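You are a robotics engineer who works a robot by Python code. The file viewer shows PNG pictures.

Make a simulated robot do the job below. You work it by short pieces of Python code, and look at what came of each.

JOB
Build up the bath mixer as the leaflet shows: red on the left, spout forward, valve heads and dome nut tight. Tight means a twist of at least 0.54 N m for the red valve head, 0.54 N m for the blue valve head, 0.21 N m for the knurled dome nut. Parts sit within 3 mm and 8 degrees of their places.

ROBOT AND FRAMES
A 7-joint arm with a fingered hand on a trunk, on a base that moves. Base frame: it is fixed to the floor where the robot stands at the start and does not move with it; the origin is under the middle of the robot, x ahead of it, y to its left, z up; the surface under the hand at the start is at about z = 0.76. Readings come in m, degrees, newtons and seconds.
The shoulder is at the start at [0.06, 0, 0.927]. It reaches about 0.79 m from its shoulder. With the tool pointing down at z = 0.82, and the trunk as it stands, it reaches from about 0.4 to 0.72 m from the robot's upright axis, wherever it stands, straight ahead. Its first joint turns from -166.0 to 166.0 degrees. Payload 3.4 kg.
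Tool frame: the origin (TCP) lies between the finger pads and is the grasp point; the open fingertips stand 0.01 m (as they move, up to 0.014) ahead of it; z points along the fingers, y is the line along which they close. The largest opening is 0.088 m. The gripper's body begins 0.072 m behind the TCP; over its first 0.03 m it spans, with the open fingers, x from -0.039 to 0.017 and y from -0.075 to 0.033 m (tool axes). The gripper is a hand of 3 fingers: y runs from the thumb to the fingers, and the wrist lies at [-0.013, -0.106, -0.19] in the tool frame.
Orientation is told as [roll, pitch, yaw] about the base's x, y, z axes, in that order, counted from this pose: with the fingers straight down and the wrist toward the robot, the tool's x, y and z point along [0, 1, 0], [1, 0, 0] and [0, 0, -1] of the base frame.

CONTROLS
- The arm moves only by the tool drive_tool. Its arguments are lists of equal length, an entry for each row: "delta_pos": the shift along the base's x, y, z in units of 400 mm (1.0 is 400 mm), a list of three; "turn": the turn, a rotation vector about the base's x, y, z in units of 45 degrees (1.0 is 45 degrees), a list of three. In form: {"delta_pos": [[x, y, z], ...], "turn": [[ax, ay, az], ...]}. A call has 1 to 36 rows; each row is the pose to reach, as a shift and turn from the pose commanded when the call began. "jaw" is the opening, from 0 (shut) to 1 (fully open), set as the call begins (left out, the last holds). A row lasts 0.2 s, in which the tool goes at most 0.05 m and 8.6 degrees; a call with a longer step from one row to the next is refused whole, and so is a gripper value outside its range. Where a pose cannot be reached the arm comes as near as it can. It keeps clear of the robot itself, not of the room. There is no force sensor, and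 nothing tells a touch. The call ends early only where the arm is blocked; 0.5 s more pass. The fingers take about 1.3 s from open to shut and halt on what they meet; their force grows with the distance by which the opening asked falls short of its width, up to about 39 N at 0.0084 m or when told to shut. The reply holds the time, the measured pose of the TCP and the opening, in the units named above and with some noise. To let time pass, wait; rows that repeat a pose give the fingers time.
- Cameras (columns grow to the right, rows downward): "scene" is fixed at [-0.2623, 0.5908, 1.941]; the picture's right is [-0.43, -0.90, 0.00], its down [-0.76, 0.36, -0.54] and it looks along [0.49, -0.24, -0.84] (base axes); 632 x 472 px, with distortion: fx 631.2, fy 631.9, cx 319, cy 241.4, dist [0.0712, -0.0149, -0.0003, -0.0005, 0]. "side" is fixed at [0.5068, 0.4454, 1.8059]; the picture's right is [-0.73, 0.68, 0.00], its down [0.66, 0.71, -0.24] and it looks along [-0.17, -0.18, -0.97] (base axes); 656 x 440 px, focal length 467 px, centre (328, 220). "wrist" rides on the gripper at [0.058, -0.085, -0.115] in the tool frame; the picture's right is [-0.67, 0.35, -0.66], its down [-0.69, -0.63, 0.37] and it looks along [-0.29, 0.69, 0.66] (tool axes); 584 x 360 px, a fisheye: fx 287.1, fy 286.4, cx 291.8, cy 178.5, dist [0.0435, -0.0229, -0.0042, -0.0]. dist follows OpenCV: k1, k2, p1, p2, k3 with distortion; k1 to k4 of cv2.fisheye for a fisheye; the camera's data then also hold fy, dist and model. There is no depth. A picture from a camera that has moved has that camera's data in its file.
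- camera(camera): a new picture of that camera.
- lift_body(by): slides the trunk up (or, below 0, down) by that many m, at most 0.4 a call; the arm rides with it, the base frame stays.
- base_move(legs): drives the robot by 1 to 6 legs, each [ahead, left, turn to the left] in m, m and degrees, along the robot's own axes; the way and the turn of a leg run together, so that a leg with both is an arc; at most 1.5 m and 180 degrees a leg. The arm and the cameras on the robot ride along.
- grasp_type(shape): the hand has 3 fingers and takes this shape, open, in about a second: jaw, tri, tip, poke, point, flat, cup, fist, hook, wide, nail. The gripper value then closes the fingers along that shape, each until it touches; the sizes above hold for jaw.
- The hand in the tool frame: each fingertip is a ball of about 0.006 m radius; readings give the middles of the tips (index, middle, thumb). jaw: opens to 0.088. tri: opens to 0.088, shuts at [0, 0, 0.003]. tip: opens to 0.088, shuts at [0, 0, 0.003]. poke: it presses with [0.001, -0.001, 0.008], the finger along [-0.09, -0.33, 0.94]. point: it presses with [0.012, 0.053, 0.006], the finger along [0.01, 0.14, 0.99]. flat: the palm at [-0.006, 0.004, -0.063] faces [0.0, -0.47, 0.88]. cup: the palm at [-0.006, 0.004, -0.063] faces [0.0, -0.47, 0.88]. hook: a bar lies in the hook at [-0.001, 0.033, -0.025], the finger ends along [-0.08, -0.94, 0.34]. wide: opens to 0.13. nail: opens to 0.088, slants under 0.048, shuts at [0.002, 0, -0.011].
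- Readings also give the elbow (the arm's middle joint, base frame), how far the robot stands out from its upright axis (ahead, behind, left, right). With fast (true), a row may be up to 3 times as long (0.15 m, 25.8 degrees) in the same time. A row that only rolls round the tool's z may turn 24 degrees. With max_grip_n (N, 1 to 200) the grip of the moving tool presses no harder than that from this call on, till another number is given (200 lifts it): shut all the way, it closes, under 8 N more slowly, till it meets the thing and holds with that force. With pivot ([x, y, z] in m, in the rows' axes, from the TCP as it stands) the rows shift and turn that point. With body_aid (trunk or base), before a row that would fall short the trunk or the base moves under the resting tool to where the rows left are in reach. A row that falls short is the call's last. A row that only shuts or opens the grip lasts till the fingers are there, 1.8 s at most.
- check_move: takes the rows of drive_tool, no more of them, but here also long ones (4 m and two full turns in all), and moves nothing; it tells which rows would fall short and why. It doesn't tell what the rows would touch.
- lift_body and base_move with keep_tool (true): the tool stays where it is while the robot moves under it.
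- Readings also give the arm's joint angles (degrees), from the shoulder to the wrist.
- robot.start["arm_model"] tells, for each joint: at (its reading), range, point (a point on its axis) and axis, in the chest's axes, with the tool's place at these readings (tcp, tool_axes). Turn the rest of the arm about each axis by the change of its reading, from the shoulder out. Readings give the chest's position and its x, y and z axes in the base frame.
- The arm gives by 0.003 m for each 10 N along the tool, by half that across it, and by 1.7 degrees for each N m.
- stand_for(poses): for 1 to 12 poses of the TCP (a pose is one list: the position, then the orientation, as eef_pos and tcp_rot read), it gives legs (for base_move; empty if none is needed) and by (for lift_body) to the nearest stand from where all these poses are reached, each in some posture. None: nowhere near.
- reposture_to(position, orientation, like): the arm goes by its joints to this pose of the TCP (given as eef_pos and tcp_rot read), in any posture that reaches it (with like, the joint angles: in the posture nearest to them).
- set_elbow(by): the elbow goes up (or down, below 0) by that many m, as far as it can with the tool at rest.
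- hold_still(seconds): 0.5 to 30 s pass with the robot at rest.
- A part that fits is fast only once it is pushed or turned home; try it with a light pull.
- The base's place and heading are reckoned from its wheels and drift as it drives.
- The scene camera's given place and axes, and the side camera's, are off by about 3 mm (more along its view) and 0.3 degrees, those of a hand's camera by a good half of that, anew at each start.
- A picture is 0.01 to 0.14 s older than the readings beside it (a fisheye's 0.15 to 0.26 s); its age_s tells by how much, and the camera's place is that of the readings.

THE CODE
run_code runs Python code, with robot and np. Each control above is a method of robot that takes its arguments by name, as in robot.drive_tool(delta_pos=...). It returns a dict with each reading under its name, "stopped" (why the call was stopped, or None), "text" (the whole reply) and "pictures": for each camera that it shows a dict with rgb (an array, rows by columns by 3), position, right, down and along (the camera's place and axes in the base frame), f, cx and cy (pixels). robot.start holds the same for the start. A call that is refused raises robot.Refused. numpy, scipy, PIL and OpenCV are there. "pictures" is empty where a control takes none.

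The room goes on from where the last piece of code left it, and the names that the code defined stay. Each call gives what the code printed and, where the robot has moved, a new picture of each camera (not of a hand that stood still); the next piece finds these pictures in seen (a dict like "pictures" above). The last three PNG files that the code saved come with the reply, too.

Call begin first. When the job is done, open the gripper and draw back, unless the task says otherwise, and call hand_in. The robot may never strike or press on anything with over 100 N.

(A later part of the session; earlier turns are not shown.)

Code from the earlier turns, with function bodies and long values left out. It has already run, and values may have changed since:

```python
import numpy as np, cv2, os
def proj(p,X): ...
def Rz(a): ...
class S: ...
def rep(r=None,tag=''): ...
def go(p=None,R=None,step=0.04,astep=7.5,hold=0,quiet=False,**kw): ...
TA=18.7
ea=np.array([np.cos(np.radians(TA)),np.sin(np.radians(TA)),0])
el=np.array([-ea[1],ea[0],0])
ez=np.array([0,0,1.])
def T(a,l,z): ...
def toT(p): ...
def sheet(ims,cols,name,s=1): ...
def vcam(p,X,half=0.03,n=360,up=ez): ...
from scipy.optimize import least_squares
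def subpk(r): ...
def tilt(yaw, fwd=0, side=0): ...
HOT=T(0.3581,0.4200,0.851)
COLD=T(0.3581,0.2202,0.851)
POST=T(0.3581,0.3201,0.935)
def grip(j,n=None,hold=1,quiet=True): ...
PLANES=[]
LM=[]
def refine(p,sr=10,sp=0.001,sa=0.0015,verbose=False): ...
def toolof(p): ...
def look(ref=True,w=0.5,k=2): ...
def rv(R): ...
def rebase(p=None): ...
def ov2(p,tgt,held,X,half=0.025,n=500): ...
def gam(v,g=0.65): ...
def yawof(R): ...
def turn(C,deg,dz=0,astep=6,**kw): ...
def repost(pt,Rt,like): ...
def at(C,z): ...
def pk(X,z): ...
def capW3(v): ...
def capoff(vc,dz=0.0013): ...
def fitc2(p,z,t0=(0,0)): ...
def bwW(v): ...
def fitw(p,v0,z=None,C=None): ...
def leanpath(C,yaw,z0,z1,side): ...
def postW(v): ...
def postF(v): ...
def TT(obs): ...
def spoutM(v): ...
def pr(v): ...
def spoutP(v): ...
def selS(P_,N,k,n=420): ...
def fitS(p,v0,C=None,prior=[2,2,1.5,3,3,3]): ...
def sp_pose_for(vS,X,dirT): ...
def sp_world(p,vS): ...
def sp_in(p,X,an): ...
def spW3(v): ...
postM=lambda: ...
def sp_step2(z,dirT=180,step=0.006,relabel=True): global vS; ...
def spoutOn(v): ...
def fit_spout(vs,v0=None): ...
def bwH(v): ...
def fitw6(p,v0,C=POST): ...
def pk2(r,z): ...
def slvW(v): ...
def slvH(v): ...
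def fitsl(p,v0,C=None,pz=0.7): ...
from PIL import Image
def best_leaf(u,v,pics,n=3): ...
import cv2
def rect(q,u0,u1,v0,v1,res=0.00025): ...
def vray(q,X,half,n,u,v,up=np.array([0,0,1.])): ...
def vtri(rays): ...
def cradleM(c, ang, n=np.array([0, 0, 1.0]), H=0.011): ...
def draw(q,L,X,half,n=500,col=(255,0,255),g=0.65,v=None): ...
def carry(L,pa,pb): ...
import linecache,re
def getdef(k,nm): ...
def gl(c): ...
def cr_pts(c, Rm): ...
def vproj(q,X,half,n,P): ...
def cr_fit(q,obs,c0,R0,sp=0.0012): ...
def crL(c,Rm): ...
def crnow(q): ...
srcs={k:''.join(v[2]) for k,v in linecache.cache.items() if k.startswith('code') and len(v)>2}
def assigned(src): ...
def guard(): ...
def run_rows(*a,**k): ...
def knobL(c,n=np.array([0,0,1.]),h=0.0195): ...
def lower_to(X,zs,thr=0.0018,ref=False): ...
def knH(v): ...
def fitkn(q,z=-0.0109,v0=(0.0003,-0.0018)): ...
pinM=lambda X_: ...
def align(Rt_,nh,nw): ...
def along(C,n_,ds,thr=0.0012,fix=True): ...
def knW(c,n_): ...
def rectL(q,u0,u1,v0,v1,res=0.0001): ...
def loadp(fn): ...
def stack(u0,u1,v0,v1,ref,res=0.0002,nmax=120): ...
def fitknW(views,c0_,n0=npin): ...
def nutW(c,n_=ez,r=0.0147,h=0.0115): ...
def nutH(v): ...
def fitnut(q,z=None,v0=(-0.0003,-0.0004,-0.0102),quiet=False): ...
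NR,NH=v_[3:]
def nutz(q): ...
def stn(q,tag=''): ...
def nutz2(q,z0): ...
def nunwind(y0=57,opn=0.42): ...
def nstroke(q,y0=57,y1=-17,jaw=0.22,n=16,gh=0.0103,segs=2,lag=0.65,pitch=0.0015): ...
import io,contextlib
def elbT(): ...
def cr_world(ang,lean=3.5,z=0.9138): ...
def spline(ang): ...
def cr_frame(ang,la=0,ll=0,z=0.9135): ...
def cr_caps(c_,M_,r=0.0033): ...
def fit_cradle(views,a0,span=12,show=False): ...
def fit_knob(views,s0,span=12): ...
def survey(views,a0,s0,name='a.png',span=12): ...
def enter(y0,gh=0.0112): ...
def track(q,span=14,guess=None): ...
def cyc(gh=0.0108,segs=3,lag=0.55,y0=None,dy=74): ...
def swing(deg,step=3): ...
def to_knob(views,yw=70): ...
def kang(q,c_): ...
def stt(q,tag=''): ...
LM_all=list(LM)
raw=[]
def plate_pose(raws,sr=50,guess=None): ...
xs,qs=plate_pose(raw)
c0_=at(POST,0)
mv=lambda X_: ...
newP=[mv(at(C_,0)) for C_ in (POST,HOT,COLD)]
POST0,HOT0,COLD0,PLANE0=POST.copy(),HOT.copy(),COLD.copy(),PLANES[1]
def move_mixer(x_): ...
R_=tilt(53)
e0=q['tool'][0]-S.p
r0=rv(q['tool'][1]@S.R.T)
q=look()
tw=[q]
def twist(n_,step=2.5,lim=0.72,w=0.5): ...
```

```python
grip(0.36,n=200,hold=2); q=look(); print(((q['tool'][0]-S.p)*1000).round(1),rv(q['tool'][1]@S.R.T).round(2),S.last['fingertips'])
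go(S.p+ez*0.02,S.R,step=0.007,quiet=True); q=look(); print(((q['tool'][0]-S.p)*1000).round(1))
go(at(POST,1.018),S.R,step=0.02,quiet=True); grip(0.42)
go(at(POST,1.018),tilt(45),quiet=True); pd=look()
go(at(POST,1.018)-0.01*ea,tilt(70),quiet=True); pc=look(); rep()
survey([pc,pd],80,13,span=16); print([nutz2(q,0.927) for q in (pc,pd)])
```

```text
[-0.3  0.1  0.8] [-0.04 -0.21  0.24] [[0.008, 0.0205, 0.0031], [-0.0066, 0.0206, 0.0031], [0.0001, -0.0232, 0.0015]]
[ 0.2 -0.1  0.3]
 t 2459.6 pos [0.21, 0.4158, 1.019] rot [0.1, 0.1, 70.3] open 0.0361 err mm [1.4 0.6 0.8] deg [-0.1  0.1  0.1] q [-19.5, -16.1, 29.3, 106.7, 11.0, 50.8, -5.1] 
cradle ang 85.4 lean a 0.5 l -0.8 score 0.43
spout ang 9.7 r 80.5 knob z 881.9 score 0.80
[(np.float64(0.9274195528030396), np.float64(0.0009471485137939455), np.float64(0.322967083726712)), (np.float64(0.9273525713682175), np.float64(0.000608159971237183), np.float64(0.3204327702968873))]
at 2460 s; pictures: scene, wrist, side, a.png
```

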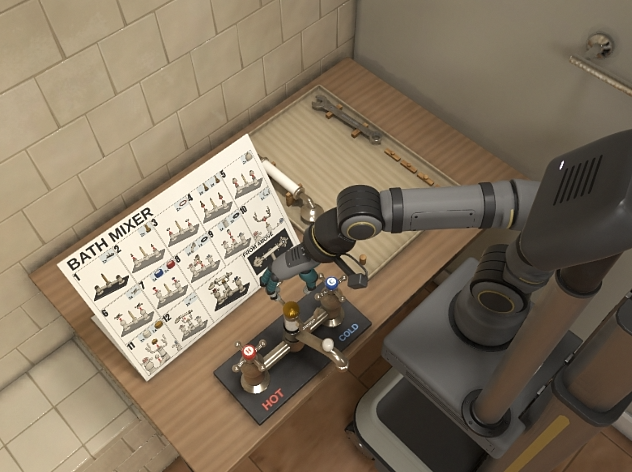

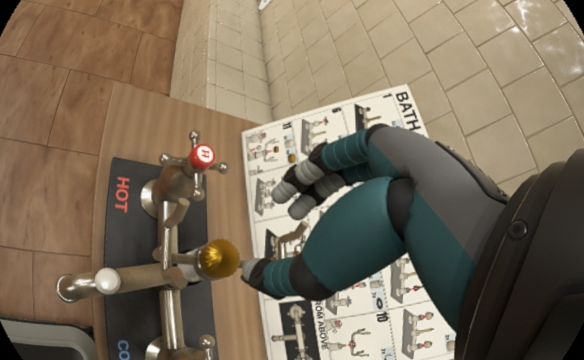

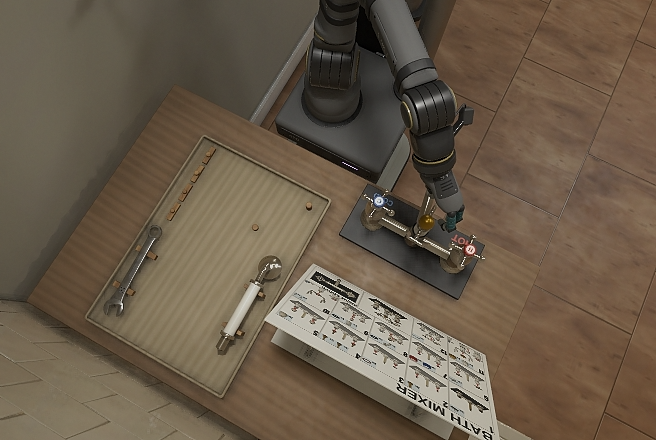

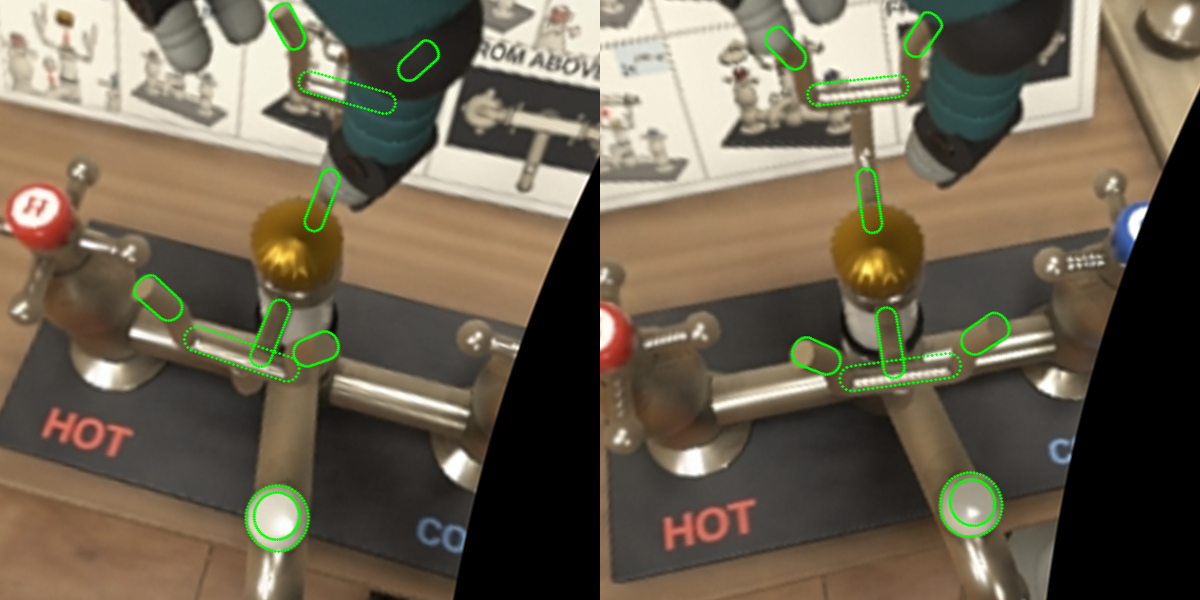

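```python
for i_ in range(45,95):
    s_=srcs.get('code%d'%i_,'')
    for ln in s_.splitlines():
        if re.search(r'grip\(|stroke\(|shape\(',ln) and 'def ' not in ln: print(i_,ln.strip()[:210])
print(open('printed.txt').read()[-300:])
```

```text
46 sheet([gam(ov2(p,[],ringshape(v),R2+[0,0,0.003],0.04,600),0.7)],1,'a.png')
47 grip(0.0,5); pa=look(False); print(S.last['fingertips'],S.last['opening'])
48 ims=[gam(ov2(p,necks(COLD)[:1],ringshape(vr),COLD+[0,0,0.0],0.028,450),0.8)]
48 ims.append(gam(ov2(p,necks(COLD)[:1],ringshape(vr),COLD+[0,0,0.0],0.028,450),0.8))
49 grip(0.5); go(S.p+[0,0,0.04],step=0.01,quiet=True); pa=look()
49 sheet([gam(ov2(q,ringshape(v),[],COLD,0.028,400),0.8) for q in (pa,pb)],2,'a.png')
49 shape('tri'); grip(0.7,200)
50 v,s=fitshape(vw,vsh,[IT[n][0],IT[n][1],0.775,0.0162,0.828,0.005],sat,mask=False); FIT[n]=v; IT[n][:2]=v[:2]; print(n,v,s,toT([v[0],v[1],0]))
52 grip(0.42,200); grip(0.31); pa=look(False); print(S.last['opening'],S.last['fingertips'],pa['tool'][0])
53 grip(0.27); wait(1.0); print(S.last['opening'],S.last['fingertips'])
58 grip(0.55); p1=look(); st(p1,'open'); rebase(p1)
58 v,s=fitshape(views,sh,[C[0],C[1],z0],brass,mask=False); return v,s
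59 grip(jaw); go(S.p-[0,0,press],quiet=True); p=look(); st(p,'grip'); pics=[p]
59 grip(opn); p=look(); rebase(p)
59 pics=stroke(HOT,zb_hot,115,-5); ims+=handstrip(pics)
60 pics=stroke(HOT,zb_hot,115,-5,pitch=0.0013,gh=0.009,lag=0.55); ims+=handstrip(pics,200)+[np.zeros((200,200,3),np.uint8)]*(3-len(pics))
62 pics=stroke(HOT,zb_hot,95,55,jaw=0.18,pitch=0.0015,gh=0.009,seg=10,lag=1.5)
67 v,s=fitshape([p],vfl2,VB[:2],satb,mask=False); print(v,s)
69 p=servo(VB+[0,0,0.085],R,n=2,ref=False); v,s=fitshape([p],vfl2,VB[:2],satb,mask=False); print(v,s); VB[:2]=(VB[:2]+v)/2; rebase(p)
69 v,s=fitshape([p],lambda v:vfl2(v)[1:],VB[:2],satb,mask=False); print(v,s)
70 grip(0.25); grip(0.11); pa=look(False); print(S.last['opening'],S.last['fingertips'],pa['tool'][0])
72 v=v0+d*1e-3; sh,b0,n=headpose_shape(v); s=0
72 v=v0+d*1e-3; sh,b0,n=headpose_shape(v); print('head',(v[:2]*1000).round(2),'lean',np.degrees(v[2:]/0.02).round(1),'bottom',(b0*1000).round(2),round(-cost(d,0.9),2)); return v,sh,b0,n
73 sh,b0,n=headpose_shape(np.array(v)*1e-3)
76 grip(0.55); p=look(); rebase(p); go(COLD+[0,0,0.04],tilt(0),quiet=True,step=0.015)
76 pics=stroke(COLD,zb_cold,130,0,pitch=0.0015,gh=0.009,lag=0.5,seg=65); ims+=handstrip(pics,200)+[np.zeros((200,200,3),np.uint8)]*(3-len(pics))
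77 pics=stroke(COLD,zb_cold,130,0,jaw=0.28,pitch=0.0015,gh=0.009,lag=0.62,seg=65 if k==0 else 26); ims+=handstrip(pics,200)+[np.zeros((200,200,3),np.uint8)]*(6-len(pics))
78 pics=stroke(COLD,zb_cold,105,15,jaw=0.28,pitch=0.0015,gh=0.009,lag=0.45,seg=15)
82 grip(0.26); grip(0.19); grip(0.12); pa=look(False); print(S.last['opening'],S.last['fingertips'],(pa['tool'][0]-G)*1000)
83 grip(0.39); p=look(False); ims.append(p)
84 go(S.p+[0,0,0.05],quiet=True,step=0.015); shape('nail'); grip(0.36)
84 grip(0.25); grip(0.0,6); pa=look(False); print(S.last['opening'],S.last['fingertips'],(pa['tool'][0]-G)*1000)
85 grip(0.0,16); pa2=look(False); print(S.last['opening'],S.last['fingertips'])
86 go(S.p+[0,0,-0.006],step=0.002,quiet=True); grip(0.34,200); p=look(False)
86 grip(0.25); grip(0.0,8); grip(0.0,18); pa=look(False); print(S.last['opening'],S.last['fingertips'])
at 2460 s; pictures: none, as the robot has not moved
```

```python
def crguess(q,g_,span=7): 
    S.cr=fit_cradle([q],g_,span); q['cr']=S.cr; return S.cr
grip(1.0,n=200)
go(at(POST,1.005),tilt(80),quiet=True); q=look(); rebase(q)
go(at(POST,0.973),tilt(80),step=0.015,quiet=True); out=[look()]
for d_ in (22,16,16,16,14):
    turn(at(POST,0),-d_,astep=4); q=look(); out.append(q); e_=q['tool'][0]-S.p; r_=rv(q['tool'][1]@S.R.T)
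    print('yaw %.0f'%yawof(S.R),(e_*1000).round(1),r_.round(2),end=' ')
    crguess(q,min(85,yawof(S.R)-TA+48))
    if np.hypot(*e_[:2])>0.003 or abs(r_[2])>1: break
sheet([ov2(q,cr_caps(*cr_frame(*q['cr'])),[],at(POST,0.93)-0.015*ea,0.10,500) for q in out[1:]],3,'a.png')
```

```text
yaw 58 [-0.1  0.7 -0.8] [ 0.27  0.12 -0.28] cradle ang 85.3 lean a 0.6 l -1.0 score 0.37
yaw 42 [-0.3  0.6 -0.1] [ 0.13 -0.   -0.19] cradle ang 72.4 lean a -0.1 l -0.3 score 0.41
yaw 26 [-1.6  1.1 -0.9] [ 0.27  0.04 -0.19] cradle ang 58.0 lean a -2.7 l -1.0 score 0.43
yaw 10 [-1.   1.5 -0.9] [ 0.52 -0.44 -0.23] cradle ang 42.7 lean a -2.7 l -0.3 score 0.41
yaw -4 [-1.3  1.7 -1.3] [ 0.25 -0.45  0.14] cradle ang 29.3 lean a 0.6 l 0.2 score 0.37
at 2491 s; pictures: scene, wrist, side, a.png
```

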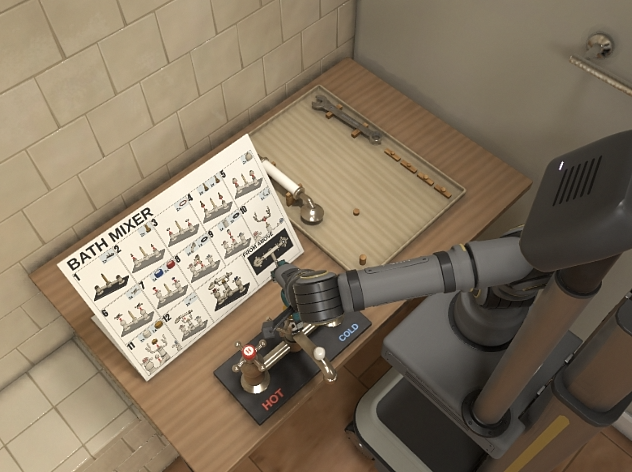

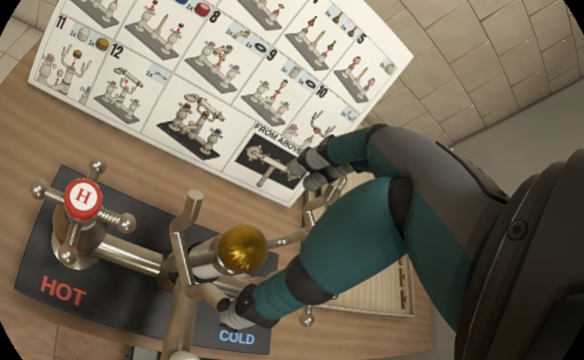

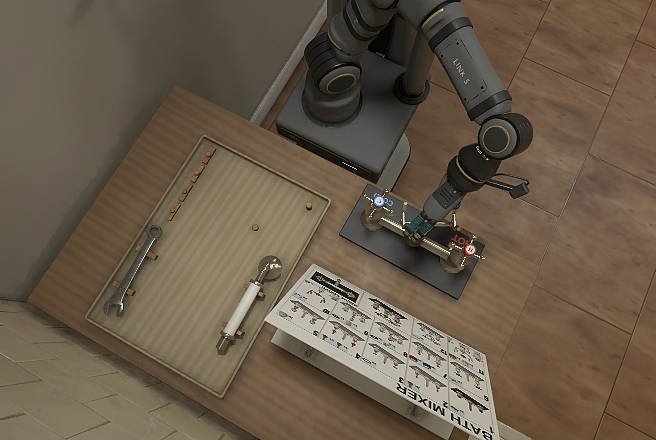

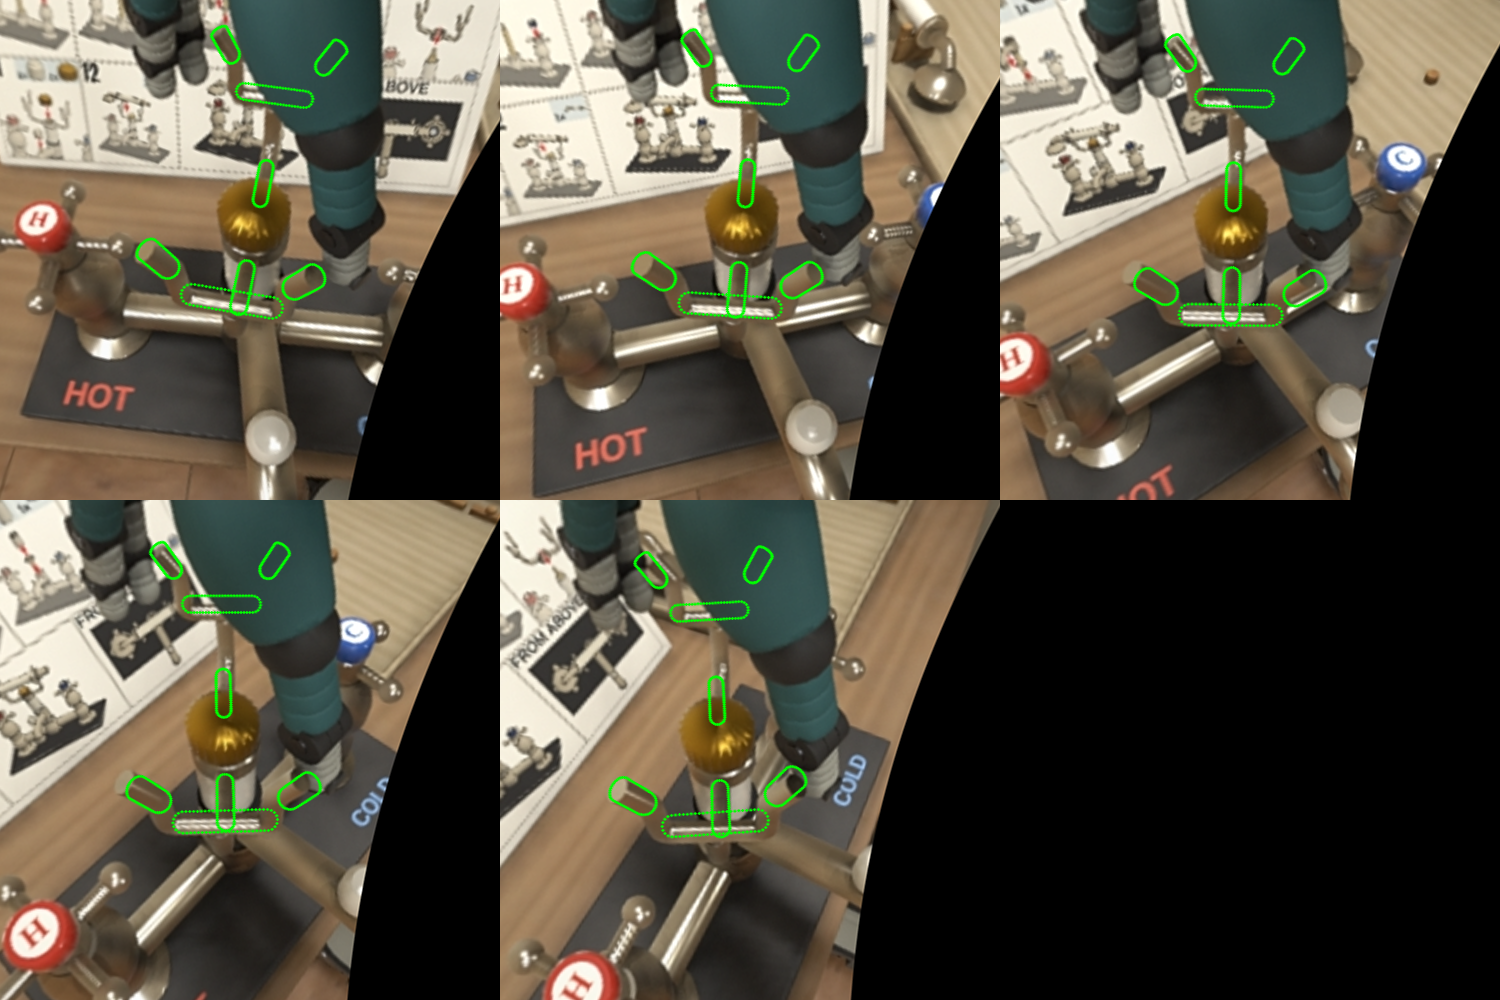

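```python
turn(at(POST,0),10,astep=5); go(at(POST,1.018),S.R,step=0.02); grip(0.42)
if abs(S.last['joint angles'][2])>65 or abs(S.last['joint angles'][0])>70:
    go(T(0.39,0.24,1.10),tilt(45)); repost(T(0.39,0.24,1.10),tilt(45),[-20,-15,15,95,5,60,-10])
go(at(POST,1.018),tilt(45),quiet=True); pd=look()
go(at(POST,1.018)-0.01*ea,tilt(70),quiet=True); pc=look(); rep()
survey([pc,pd],29,-3,span=14); print([nutz2(q,0.927) for q in (pc,pd)])
```

```text
t 2494.8 pos [0.2195, 0.4197, 1.018] rot [0.5, -0.1, 6.1] open 0.0797 err mm [ 1.5  1.2 -0.2] deg [ 0.5 -0.  -0.1] q [33.3, -12.3, 93.9, 90.8, -23.7, 78.2, 77.5] 
 t 2498.1 pos [0.2906, 0.3546, 1.0995] rot [0.4, -0.3, 45.2] open 0.0372 err mm [ 0.8  0.9 -0.7] deg [ 0.5  0.1 -0. ] q [-7.9, -18.6, 26.5, 93.5, 3.0, 66.2, 9.5] 
 t 2499.0 pos [0.2888, 0.3534, 1.1004] rot [0.0, 0.2, 45.1] open 0.0372 err mm [-1.  -0.3  0.2] deg [-0.1  0.1 -0.1] q [-3.6, -19.1, 29.4, 92.9, 4.7, 67.2, 8.1] 
[0.0535, 0.0298, 1.184]
 t 2502.7 pos [0.2085, 0.4162, 1.0176] rot [0.1, -0.1, 70.2] open 0.0372 err mm [-0.1  1.  -0.6] deg [ 0.1  0.1 -0. ] q [-14.9, -17.3, 32.9, 106.8, 13.5, 51.0, -6.6] 
cradle ang 25.9 lean a -0.6 l 0.7 score 0.44
spout ang -6.5 r 80.5 knob z 882.2 score 0.81
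[(np.float64(0.9264678092837334), np.float64(0.0004708646535873414), np.float64(0.37252562981453663)), (np.float64(0.9257689896345139), np.float64(0.00021928248405456553), np.float64(0.37130347431869093))]
at 2503 s; pictures: scene, wrist, side, a.png
```

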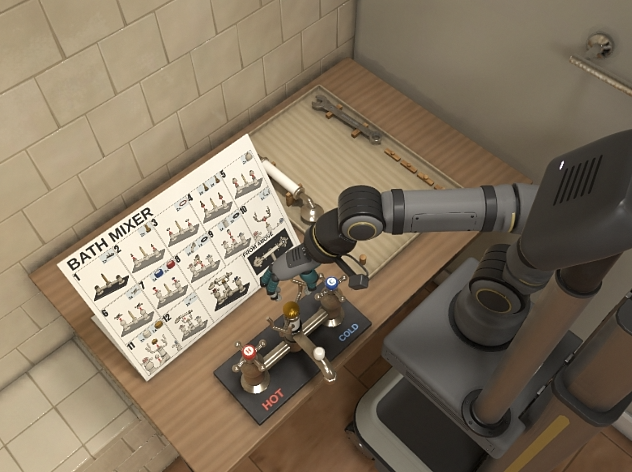

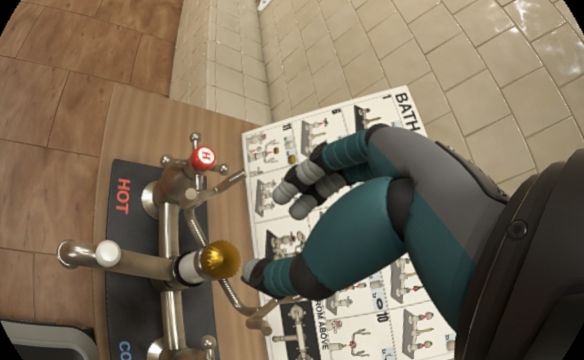

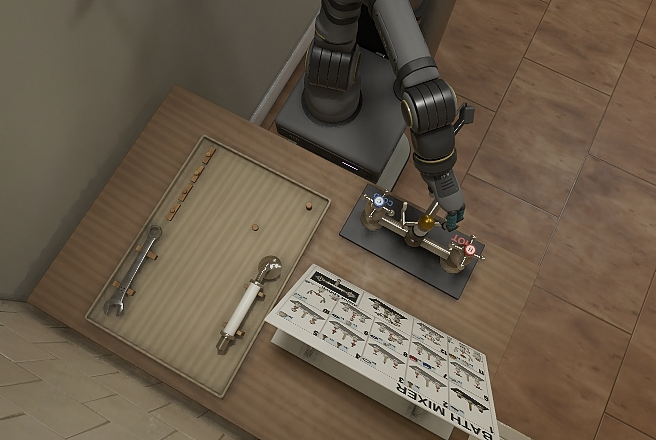

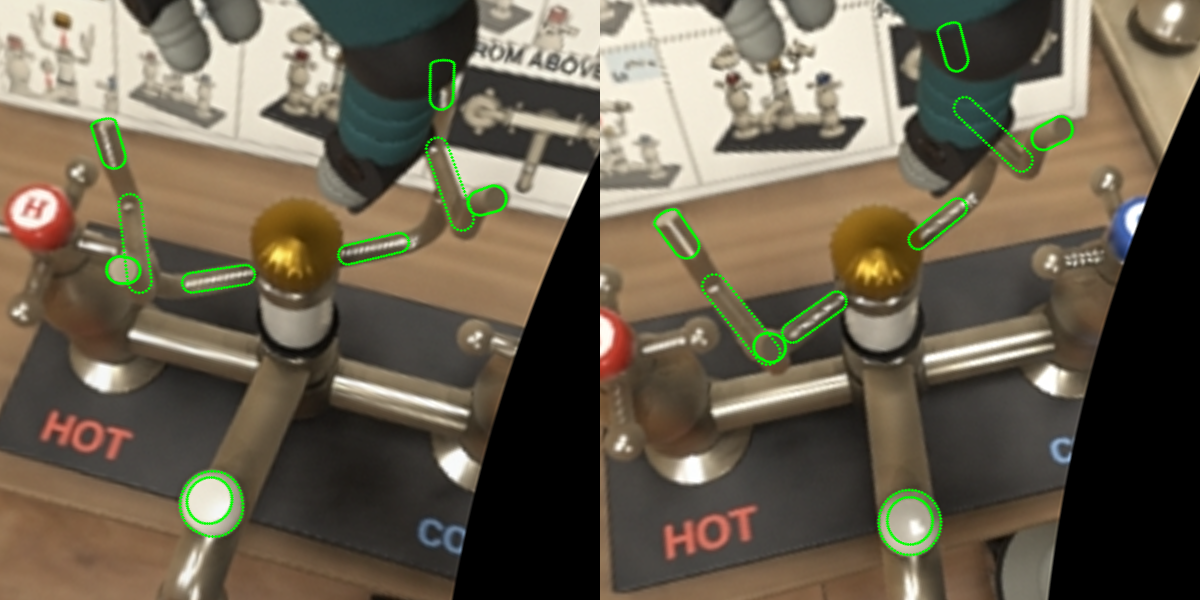

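```python
def nut_grip(y0,jaw,gh=0.0103,offx=0.0,fresh=True):
    global e0,r0,tw
    q=enter(y0+4,gh=gh) if fresh else S.pic
    rebase(q); R_=tilt(y0+3); go(at(POST,S.nz+gh)+R_@np.array([offx,-0.0002,0]),R_,quiet=True)
    turn(at(POST,0),-3); q=look(); e0=q['tool'][0]-S.p; r0=rv(q['tool'][1]@S.R.T)
    d_=q['tool'][1].T@(at(POST,S.nz)-q['tool'][0]); print('free',(e0*1000).round(1),r0.round(2),'post in tool',(d_*1000).round(1))
    err=d_-np.array([-offx,0.0002,gh])
    if np.abs(err).max()>0.0007:
        go(S.p+q['tool'][1]@err*0.9,S.R,quiet=True); q=look(); e0=q['tool'][0]-S.p; r0=rv(q['tool'][1]@S.R.T)
        print('free',(e0*1000).round(1),r0.round(2),'post in tool',(q['tool'][1].T@(at(POST,S.nz)-q['tool'][0])*1000).round(1))
    grip(jaw,n=200,hold=1); th=S.last['fingertips'][2]; print('closed',S.last['opening'],S.last['fingertips']); tw=[]
S.nz=0.9265
nut_grip(68,0.225)
q=look(); stt(q,'grip'); tw=[q]
print(twist(8,step=5,lim=0.6))
sheet([gam(vcam(q,at(POST,0.935),0.028,400)) for q in tw[-8:]],4,'a.png')
```

```text
open: nut z 926.27 x 0.1 s 0.48
free [0.3 0.4 0.6] [ 0.01 -0.12 -0.15] post in tool [ 0.2 -0.3 10.9]
closed 0.021 [[0.0075, 0.0161, 0.0029], [-0.0086, 0.0164, 0.0033], [0.0002, -0.0178, 0.0025]]
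grip yaw 68.0 tool e [ 0.1 -0.7  0.2] lag 0.07 (0.04 Nm) readlag -0.1 0.0224 [[0.0069, 0.0166, 0.0033], [-0.0066, 0.0166, 0.003], [0.0002, -0.0181, 0.0018]]
 yaw 63.0 tool e [ 0.7 -0.5  0.1] lag 0.38 (0.23 Nm) readlag 0.1 0.0215 [[0.0066, 0.0155, 0.0029], [-0.0063, 0.0166, 0.0035], [-0.0016, -0.0184, 0.002]]
 yaw 58.0 tool e [ 0.7 -0.4 -0.3] lag 0.52 (0.30 Nm) readlag 0.4 0.0225 [[0.0073, 0.0152, 0.0036], [-0.008, 0.0178, 0.0029], [-0.0004, -0.0186, 0.0023]]
 yaw 53.0 tool e [ 1.3 -0.7 -0.3] lag 0.38 (0.23 Nm) readlag 0.2 0.0222 [[0.0073, 0.0152, 0.0036], [-0.0072, 0.0175, 0.0032], [0.0014, -0.0188, 0.0024]]
 yaw 48.0 tool e [ 0.3 -0.9 -0.6] lag 0.37 (0.22 Nm) readlag 0.1 0.0216 [[0.0073, 0.0152, 0.0036], [-0.0075, 0.0176, 0.0033], [0.0002, -0.0186, 0.0024]]
 yaw 43.0 tool e [ 0.7 -1.  -0.2] lag 0.51 (0.30 Nm) readlag 0.4 0.0228 [[0.0064, 0.0156, 0.0031], [-0.0075, 0.0176, 0.0033], [-0.0006, -0.0196, 0.0026]]
 yaw 38.0 tool e [ 0.9 -0.8 -0.2] lag 0.83 (0.49 Nm) readlag 0.7 0.0221 [[0.0069, 0.0159, 0.003], [-0.0074, 0.017, 0.0032], [-0.0013, -0.0189, 0.0019]]
lag
at 2518 s; pictures: scene, wrist, side, a.png
```

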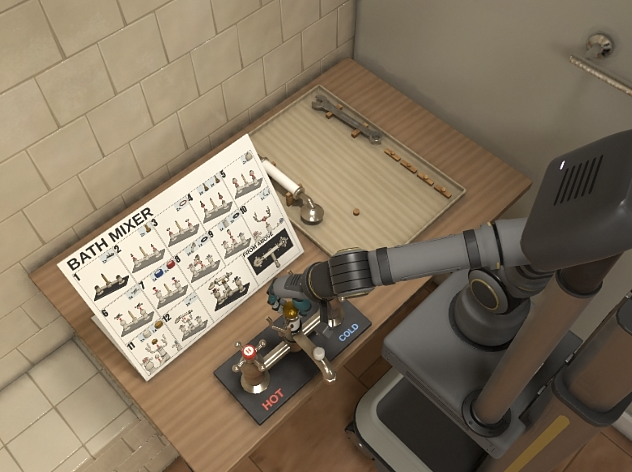

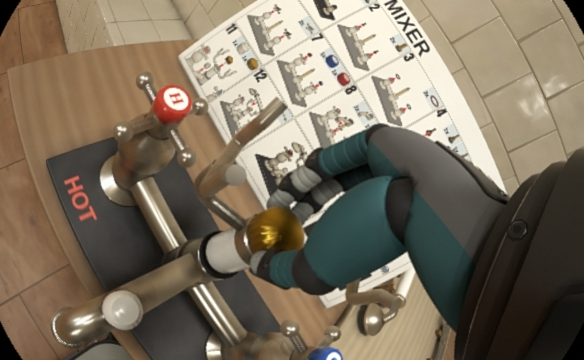

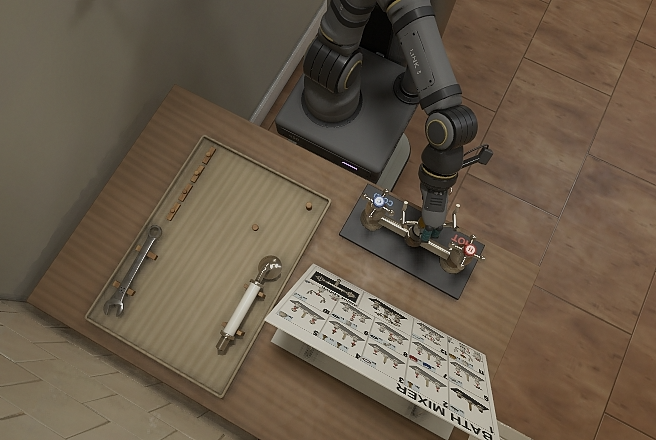

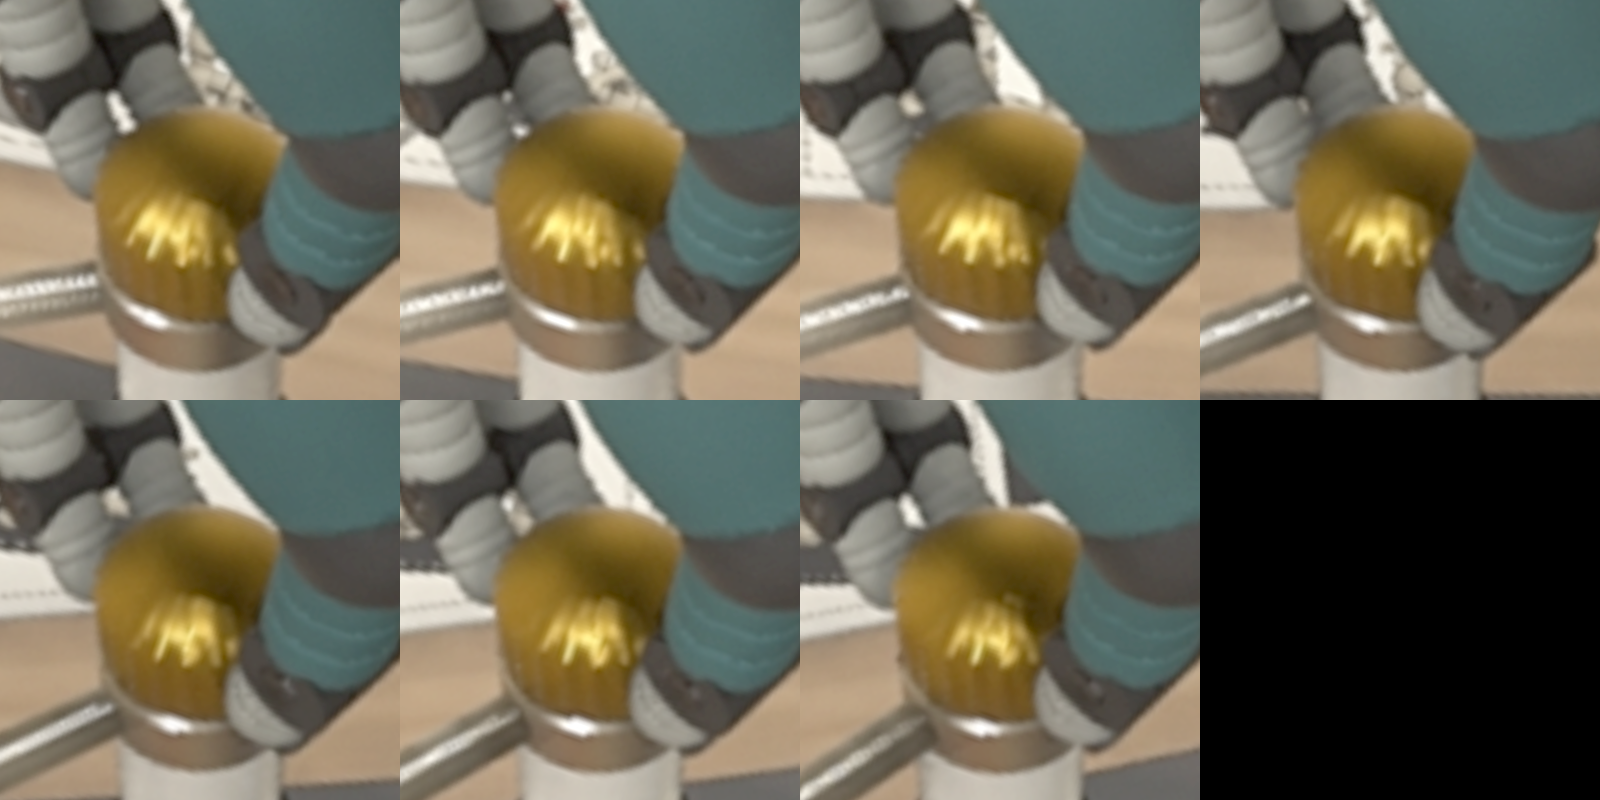

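```python
qa_=look(w=0.5); stt(qa_,'held')
grip(0.40,hold=2); qb_=look(); stt(qb_,'open')
print('spring back deg',rv(qa_['tool'][1]@qb_['tool'][1].T).round(2),'mm',(qb_['tool'][1].T@(qa_['tool'][0]-qb_['tool'][0])*1000).round(2))
```

```text
held yaw 38.0 tool e [ 1.5 -0.8 -0.2] lag 0.81 (0.48 Nm) readlag 0.5 0.0219 [[0.0069, 0.0159, 0.003], [-0.0075, 0.0166, 0.0031], [0.0047, -0.0178, 0.0031]]
open yaw 38.0 tool e [ 1.  -0.8  0.1] lag 0.46 (0.27 Nm) readlag 0.3 0.0333 [[0.0069, 0.0234, 0.003], [-0.0081, 0.0222, 0.0028], [0.001, -0.0243, 0.0023]]
spring back deg [ 0.08 -0.02  0.35] mm [ 0.47 -0.02 -0.36]
at 2520 s; pictures: scene, wrist, side
```

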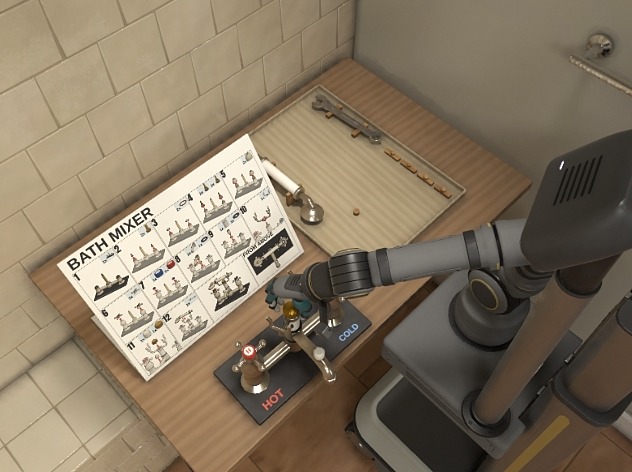

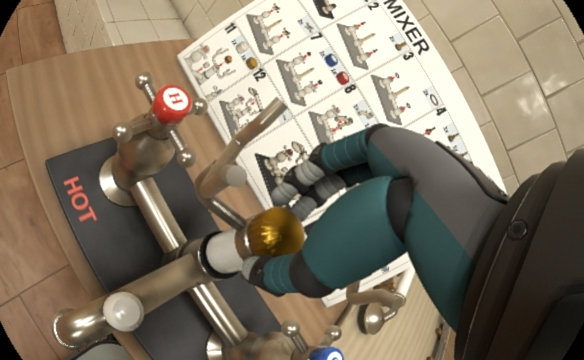

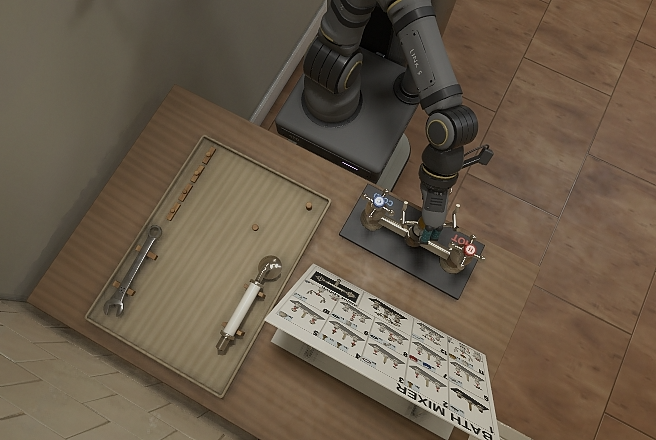

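```python
def quick_twist(y0,jaw,deg,step=2.5,offx=0.0,gh=0.0103):
    global e0,r0
    turn(at(POST,0),y0+4-yawof(S.R),astep=8); q=look()
    nut_grip(y0,0.29,gh=gh,offx=offx,fresh=False)
    turn(at(POST,0),-deg,astep=step,jaw=jaw,max_grip_n=200); t1=S.last['time_s']; ft=S.last['fingertips']; op=S.last['opening']
    qa_=look(w=0.5); stt(qa_,'held'); th=S.last['fingertips'][2]
    if th[1]>-0.012:
        print('THUMB OFF',ft); return qa_,None
    grip(0.42,hold=2); qb_=look(); 
    sb=rv(qa_['tool'][1]@qb_['tool'][1].T); print('end of turn',op,ft); print('spring back deg',sb.round(2),'-> %.2f Nm'%(sb[2]/1.7),'mm',(qb_['tool'][1].T@(qa_['tool'][0]-qb_['tool'][0])*1000).round(2))
    return qa_,qb_
qo=qb_
qa_,qb_=quick_twist(56,0.18,10)
sheet([gam(vcam(q,at(POST,0.935),0.028,500)) for q in (qo,qa_,qb_) if q is not None],3,'a.png')
```

```text
free [ 0.  -0.4  0.1] [0.07 0.44 0.11] post in tool [ 0.2  0.5 10.4]
closed 0.0252 [[0.0073, 0.0184, 0.0028], [-0.0078, 0.0182, 0.0027], [0.0004, -0.0173, 0.0019]]
held yaw 46.0 tool e [ 1.7 -0.5 -1.3] lag -0.14 (-0.08 Nm) readlag -0.1 0.0191 [[0.0064, 0.0139, 0.0026], [-0.0068, 0.0158, 0.0036], [0.0023, -0.0155, 0.0026]]
end of turn 0.017 [[0.008, 0.0155, 0.0031], [-0.0092, 0.0134, 0.0023], [0.0053, -0.0139, 0.0025]]
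spring back deg [-0.11  0.47  0.06] -> 0.04 Nm mm [ 1.21 -0.33 -1.46]
at 2529 s; pictures: scene, wrist, side, a.png
```

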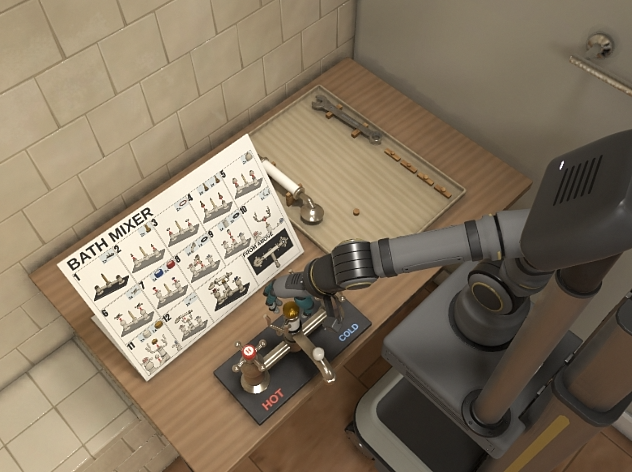

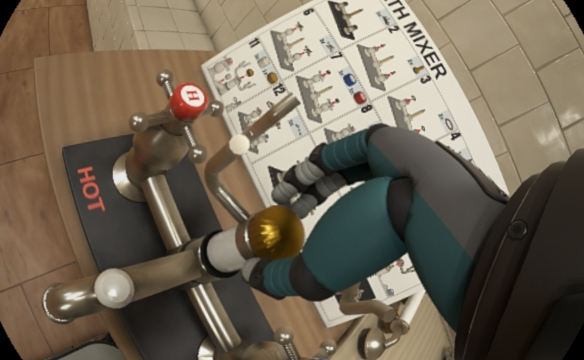

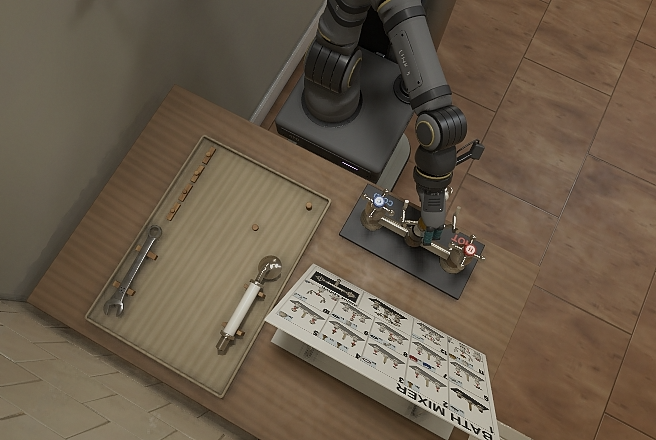

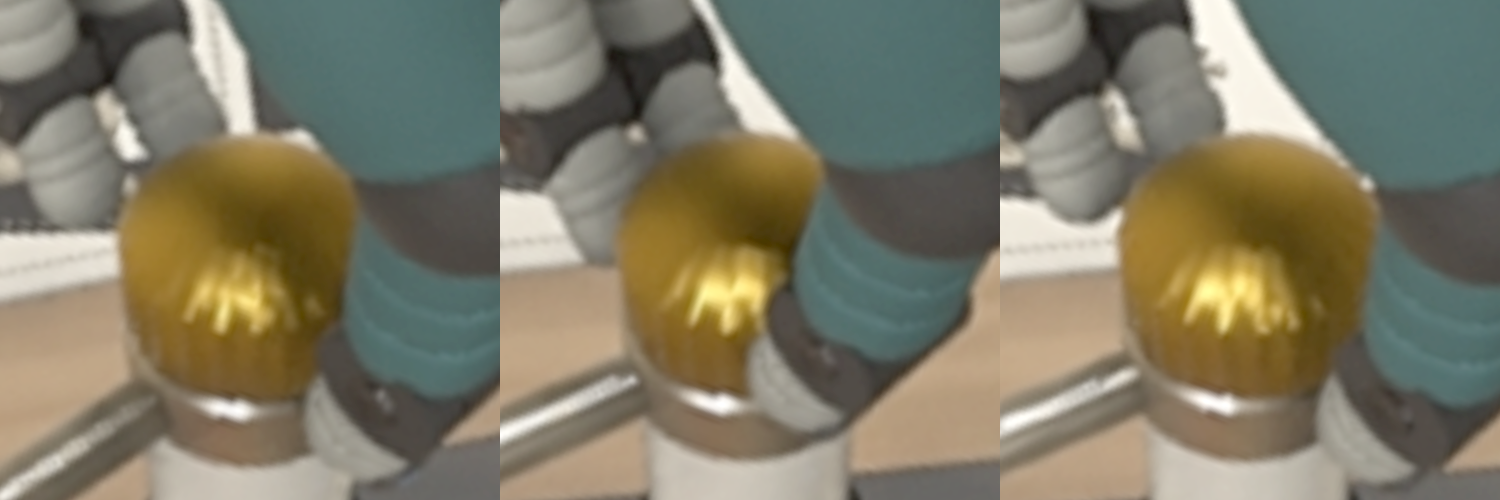

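```python
def unwrap(q,z0=0.9275,z1=0.9345,half=55,r=0.0146):
    cam_=q['position']-POST; az=np.degrees(np.arctan2(cam_[1],cam_[0]))
    an_=np.arange(round(az)-half,round(az)+half,0.25); zz=np.linspace(z1,z0,28)
    A_,Z_=np.meshgrid(np.radians(an_),zz); X_=np.stack([POST[0]+r*np.cos(A_),POST[1]+r*np.sin(A_),Z_],-1)
    uv=np.array(proj(q,X_.reshape(-1,3))).reshape(A_.shape+(2,)).astype(np.float32)
    return an_,cv2.remap(q['rgb'].astype(np.float32),uv[...,0],uv[...,1],cv2.INTER_CUBIC)
rows_=[]
for q in tw+[qo,qa_,qb_]:
    an_,im_=unwrap(q); g_=im_[...,:2].mean(-1); g_=g_/cv2.GaussianBlur(g_,(0,0),24)-1
    can=np.zeros((28,900)); i0=int((an_[0]-100)%360*4); can[:,i0:i0+len(an_)]=g_[:,:900-i0]
    rows_.append(np.vstack([can,np.ones((3,900))]))
M_=np.vstack(rows_); Image.fromarray(np.clip(128+M_*600,0,255).astype(np.uint8)).resize((1800,M_.shape[0]*3)).save('a.png')
```

```text
at 2529 s; pictures: a.png
```

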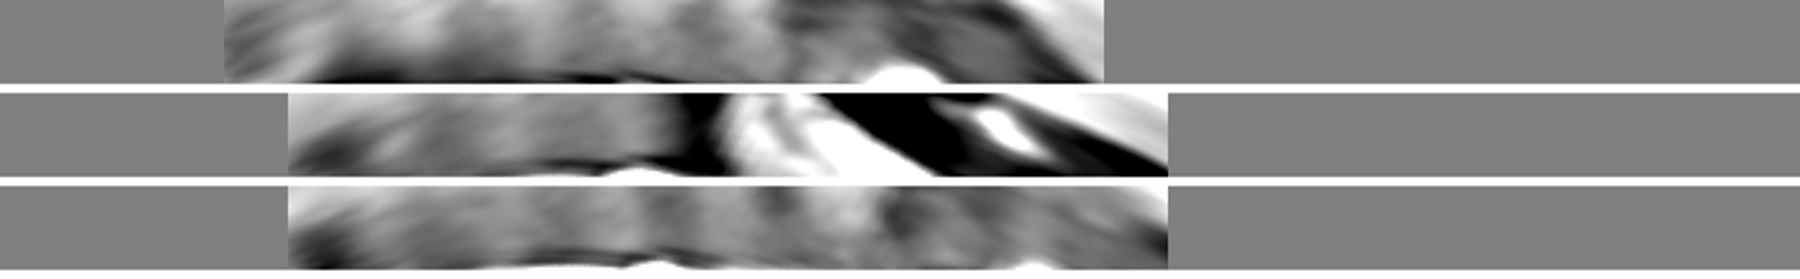

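```python
def kphase(q,N=24,lo=-38,hi=24):
    an_,im_=unwrap(q,0.9285,0.9335); g_=im_[...,:2].mean(-1).mean(0); g_=g_/cv2.GaussianBlur(g_[None],(0,0),30)[0]-1
    rel=an_-an_[len(an_)//2]; w_=np.where((rel>lo)&(rel<hi),np.sin(np.pi*(rel-lo)/(hi-lo))**0.7 if False else 1.0,0)*np.abs(np.sin(np.pi*(rel-lo)/(hi-lo)))
    sp={n_:np.sum(w_*g_*np.exp(1j*n_*np.radians(an_)))/w_.sum() for n_ in range(18,34)}
    return np.degrees(np.angle(sp[N]))/N,abs(sp[N]),max(sp,key=lambda n_:abs(sp[n_]))
print(kphase(qo),kphase(qb_))
CY=[]
def cyc2(jaw,deg,y0=54,offx=0.0,gh=0.0103,step=2.5):
    turn(at(POST,0),y0+4-yawof(S.R),astep=8); q=look()
    with contextlib.redirect_stdout(io.StringIO()): nut_grip(y0,jaw,gh=gh,offx=offx,fresh=False)
    q0_=S.pic; f0=S.last['fingertips'][2]
    if f0[1]>-0.014 or abs(f0[0])>0.004: print('bad close',f0); grip(0.42,hold=2); return False
    turn(at(POST,0),-deg,astep=step); f1=S.last['fingertips'][2]
    qa_=look(); f2=S.last['fingertips'][2]; op=S.last['opening']
    if f2[1]>-0.011: print('THUMB OFF',f2); return False
    grip(0.42,hold=2); qb_=look(); sb=rv(qa_['tool'][1]@qb_['tool'][1].T); dm=qb_['tool'][1].T@(qa_['tool'][0]-qb_['tool'][0])*1000
    print('jaw',jaw,'deg',deg,'| twist %.2f Nm'%(sb[2]/1.7),'rot',sb.round(2),'mm',dm.round(1),'| thumb x',f0[0],f1[0],f2[0],'open',op,'| phase before %.1f after %.1f (%.3f)'%(kphase(q0_)[0],*kphase(qb_)[:2]))
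    CY.append((q0_,qa_,qb_)); return True
for jw,dg in ((0.225,6),(0.225,9),(0.21,9)):
    if not cyc2(jw,dg): break
sheet([gam(vcam(q,at(POST,0.935),0.028,400)) for c_ in CY for q in c_],3,'a.png')
```

```text
(np.float64(0.7646115950222517), np.float64(0.01291320287620681), 26) (np.float64(-3.727521632227738), np.float64(0.01961769387919221), 26)
jaw 0.225 deg 6 | twist -0.00 Nm rot [ 0.03 -0.01 -0.  ] mm [ 0.3  0.  -0.4] | thumb x 0.0013 0.0011 0.0008 open 0.0188 | phase before -4.0 after -0.1 (0.021)
jaw 0.225 deg 9 | twist 0.01 Nm rot [ 0.03 -0.03  0.02] mm [ 0.4 -0.7 -0.9] | thumb x 0.0032 0.0004 0.0004 open 0.0203 | phase before -0.2 after 3.2 (0.011)
bad close [0.0113, 0.0122, -0.0111]
at 2554 s; pictures: scene, wrist, side, a.png
```

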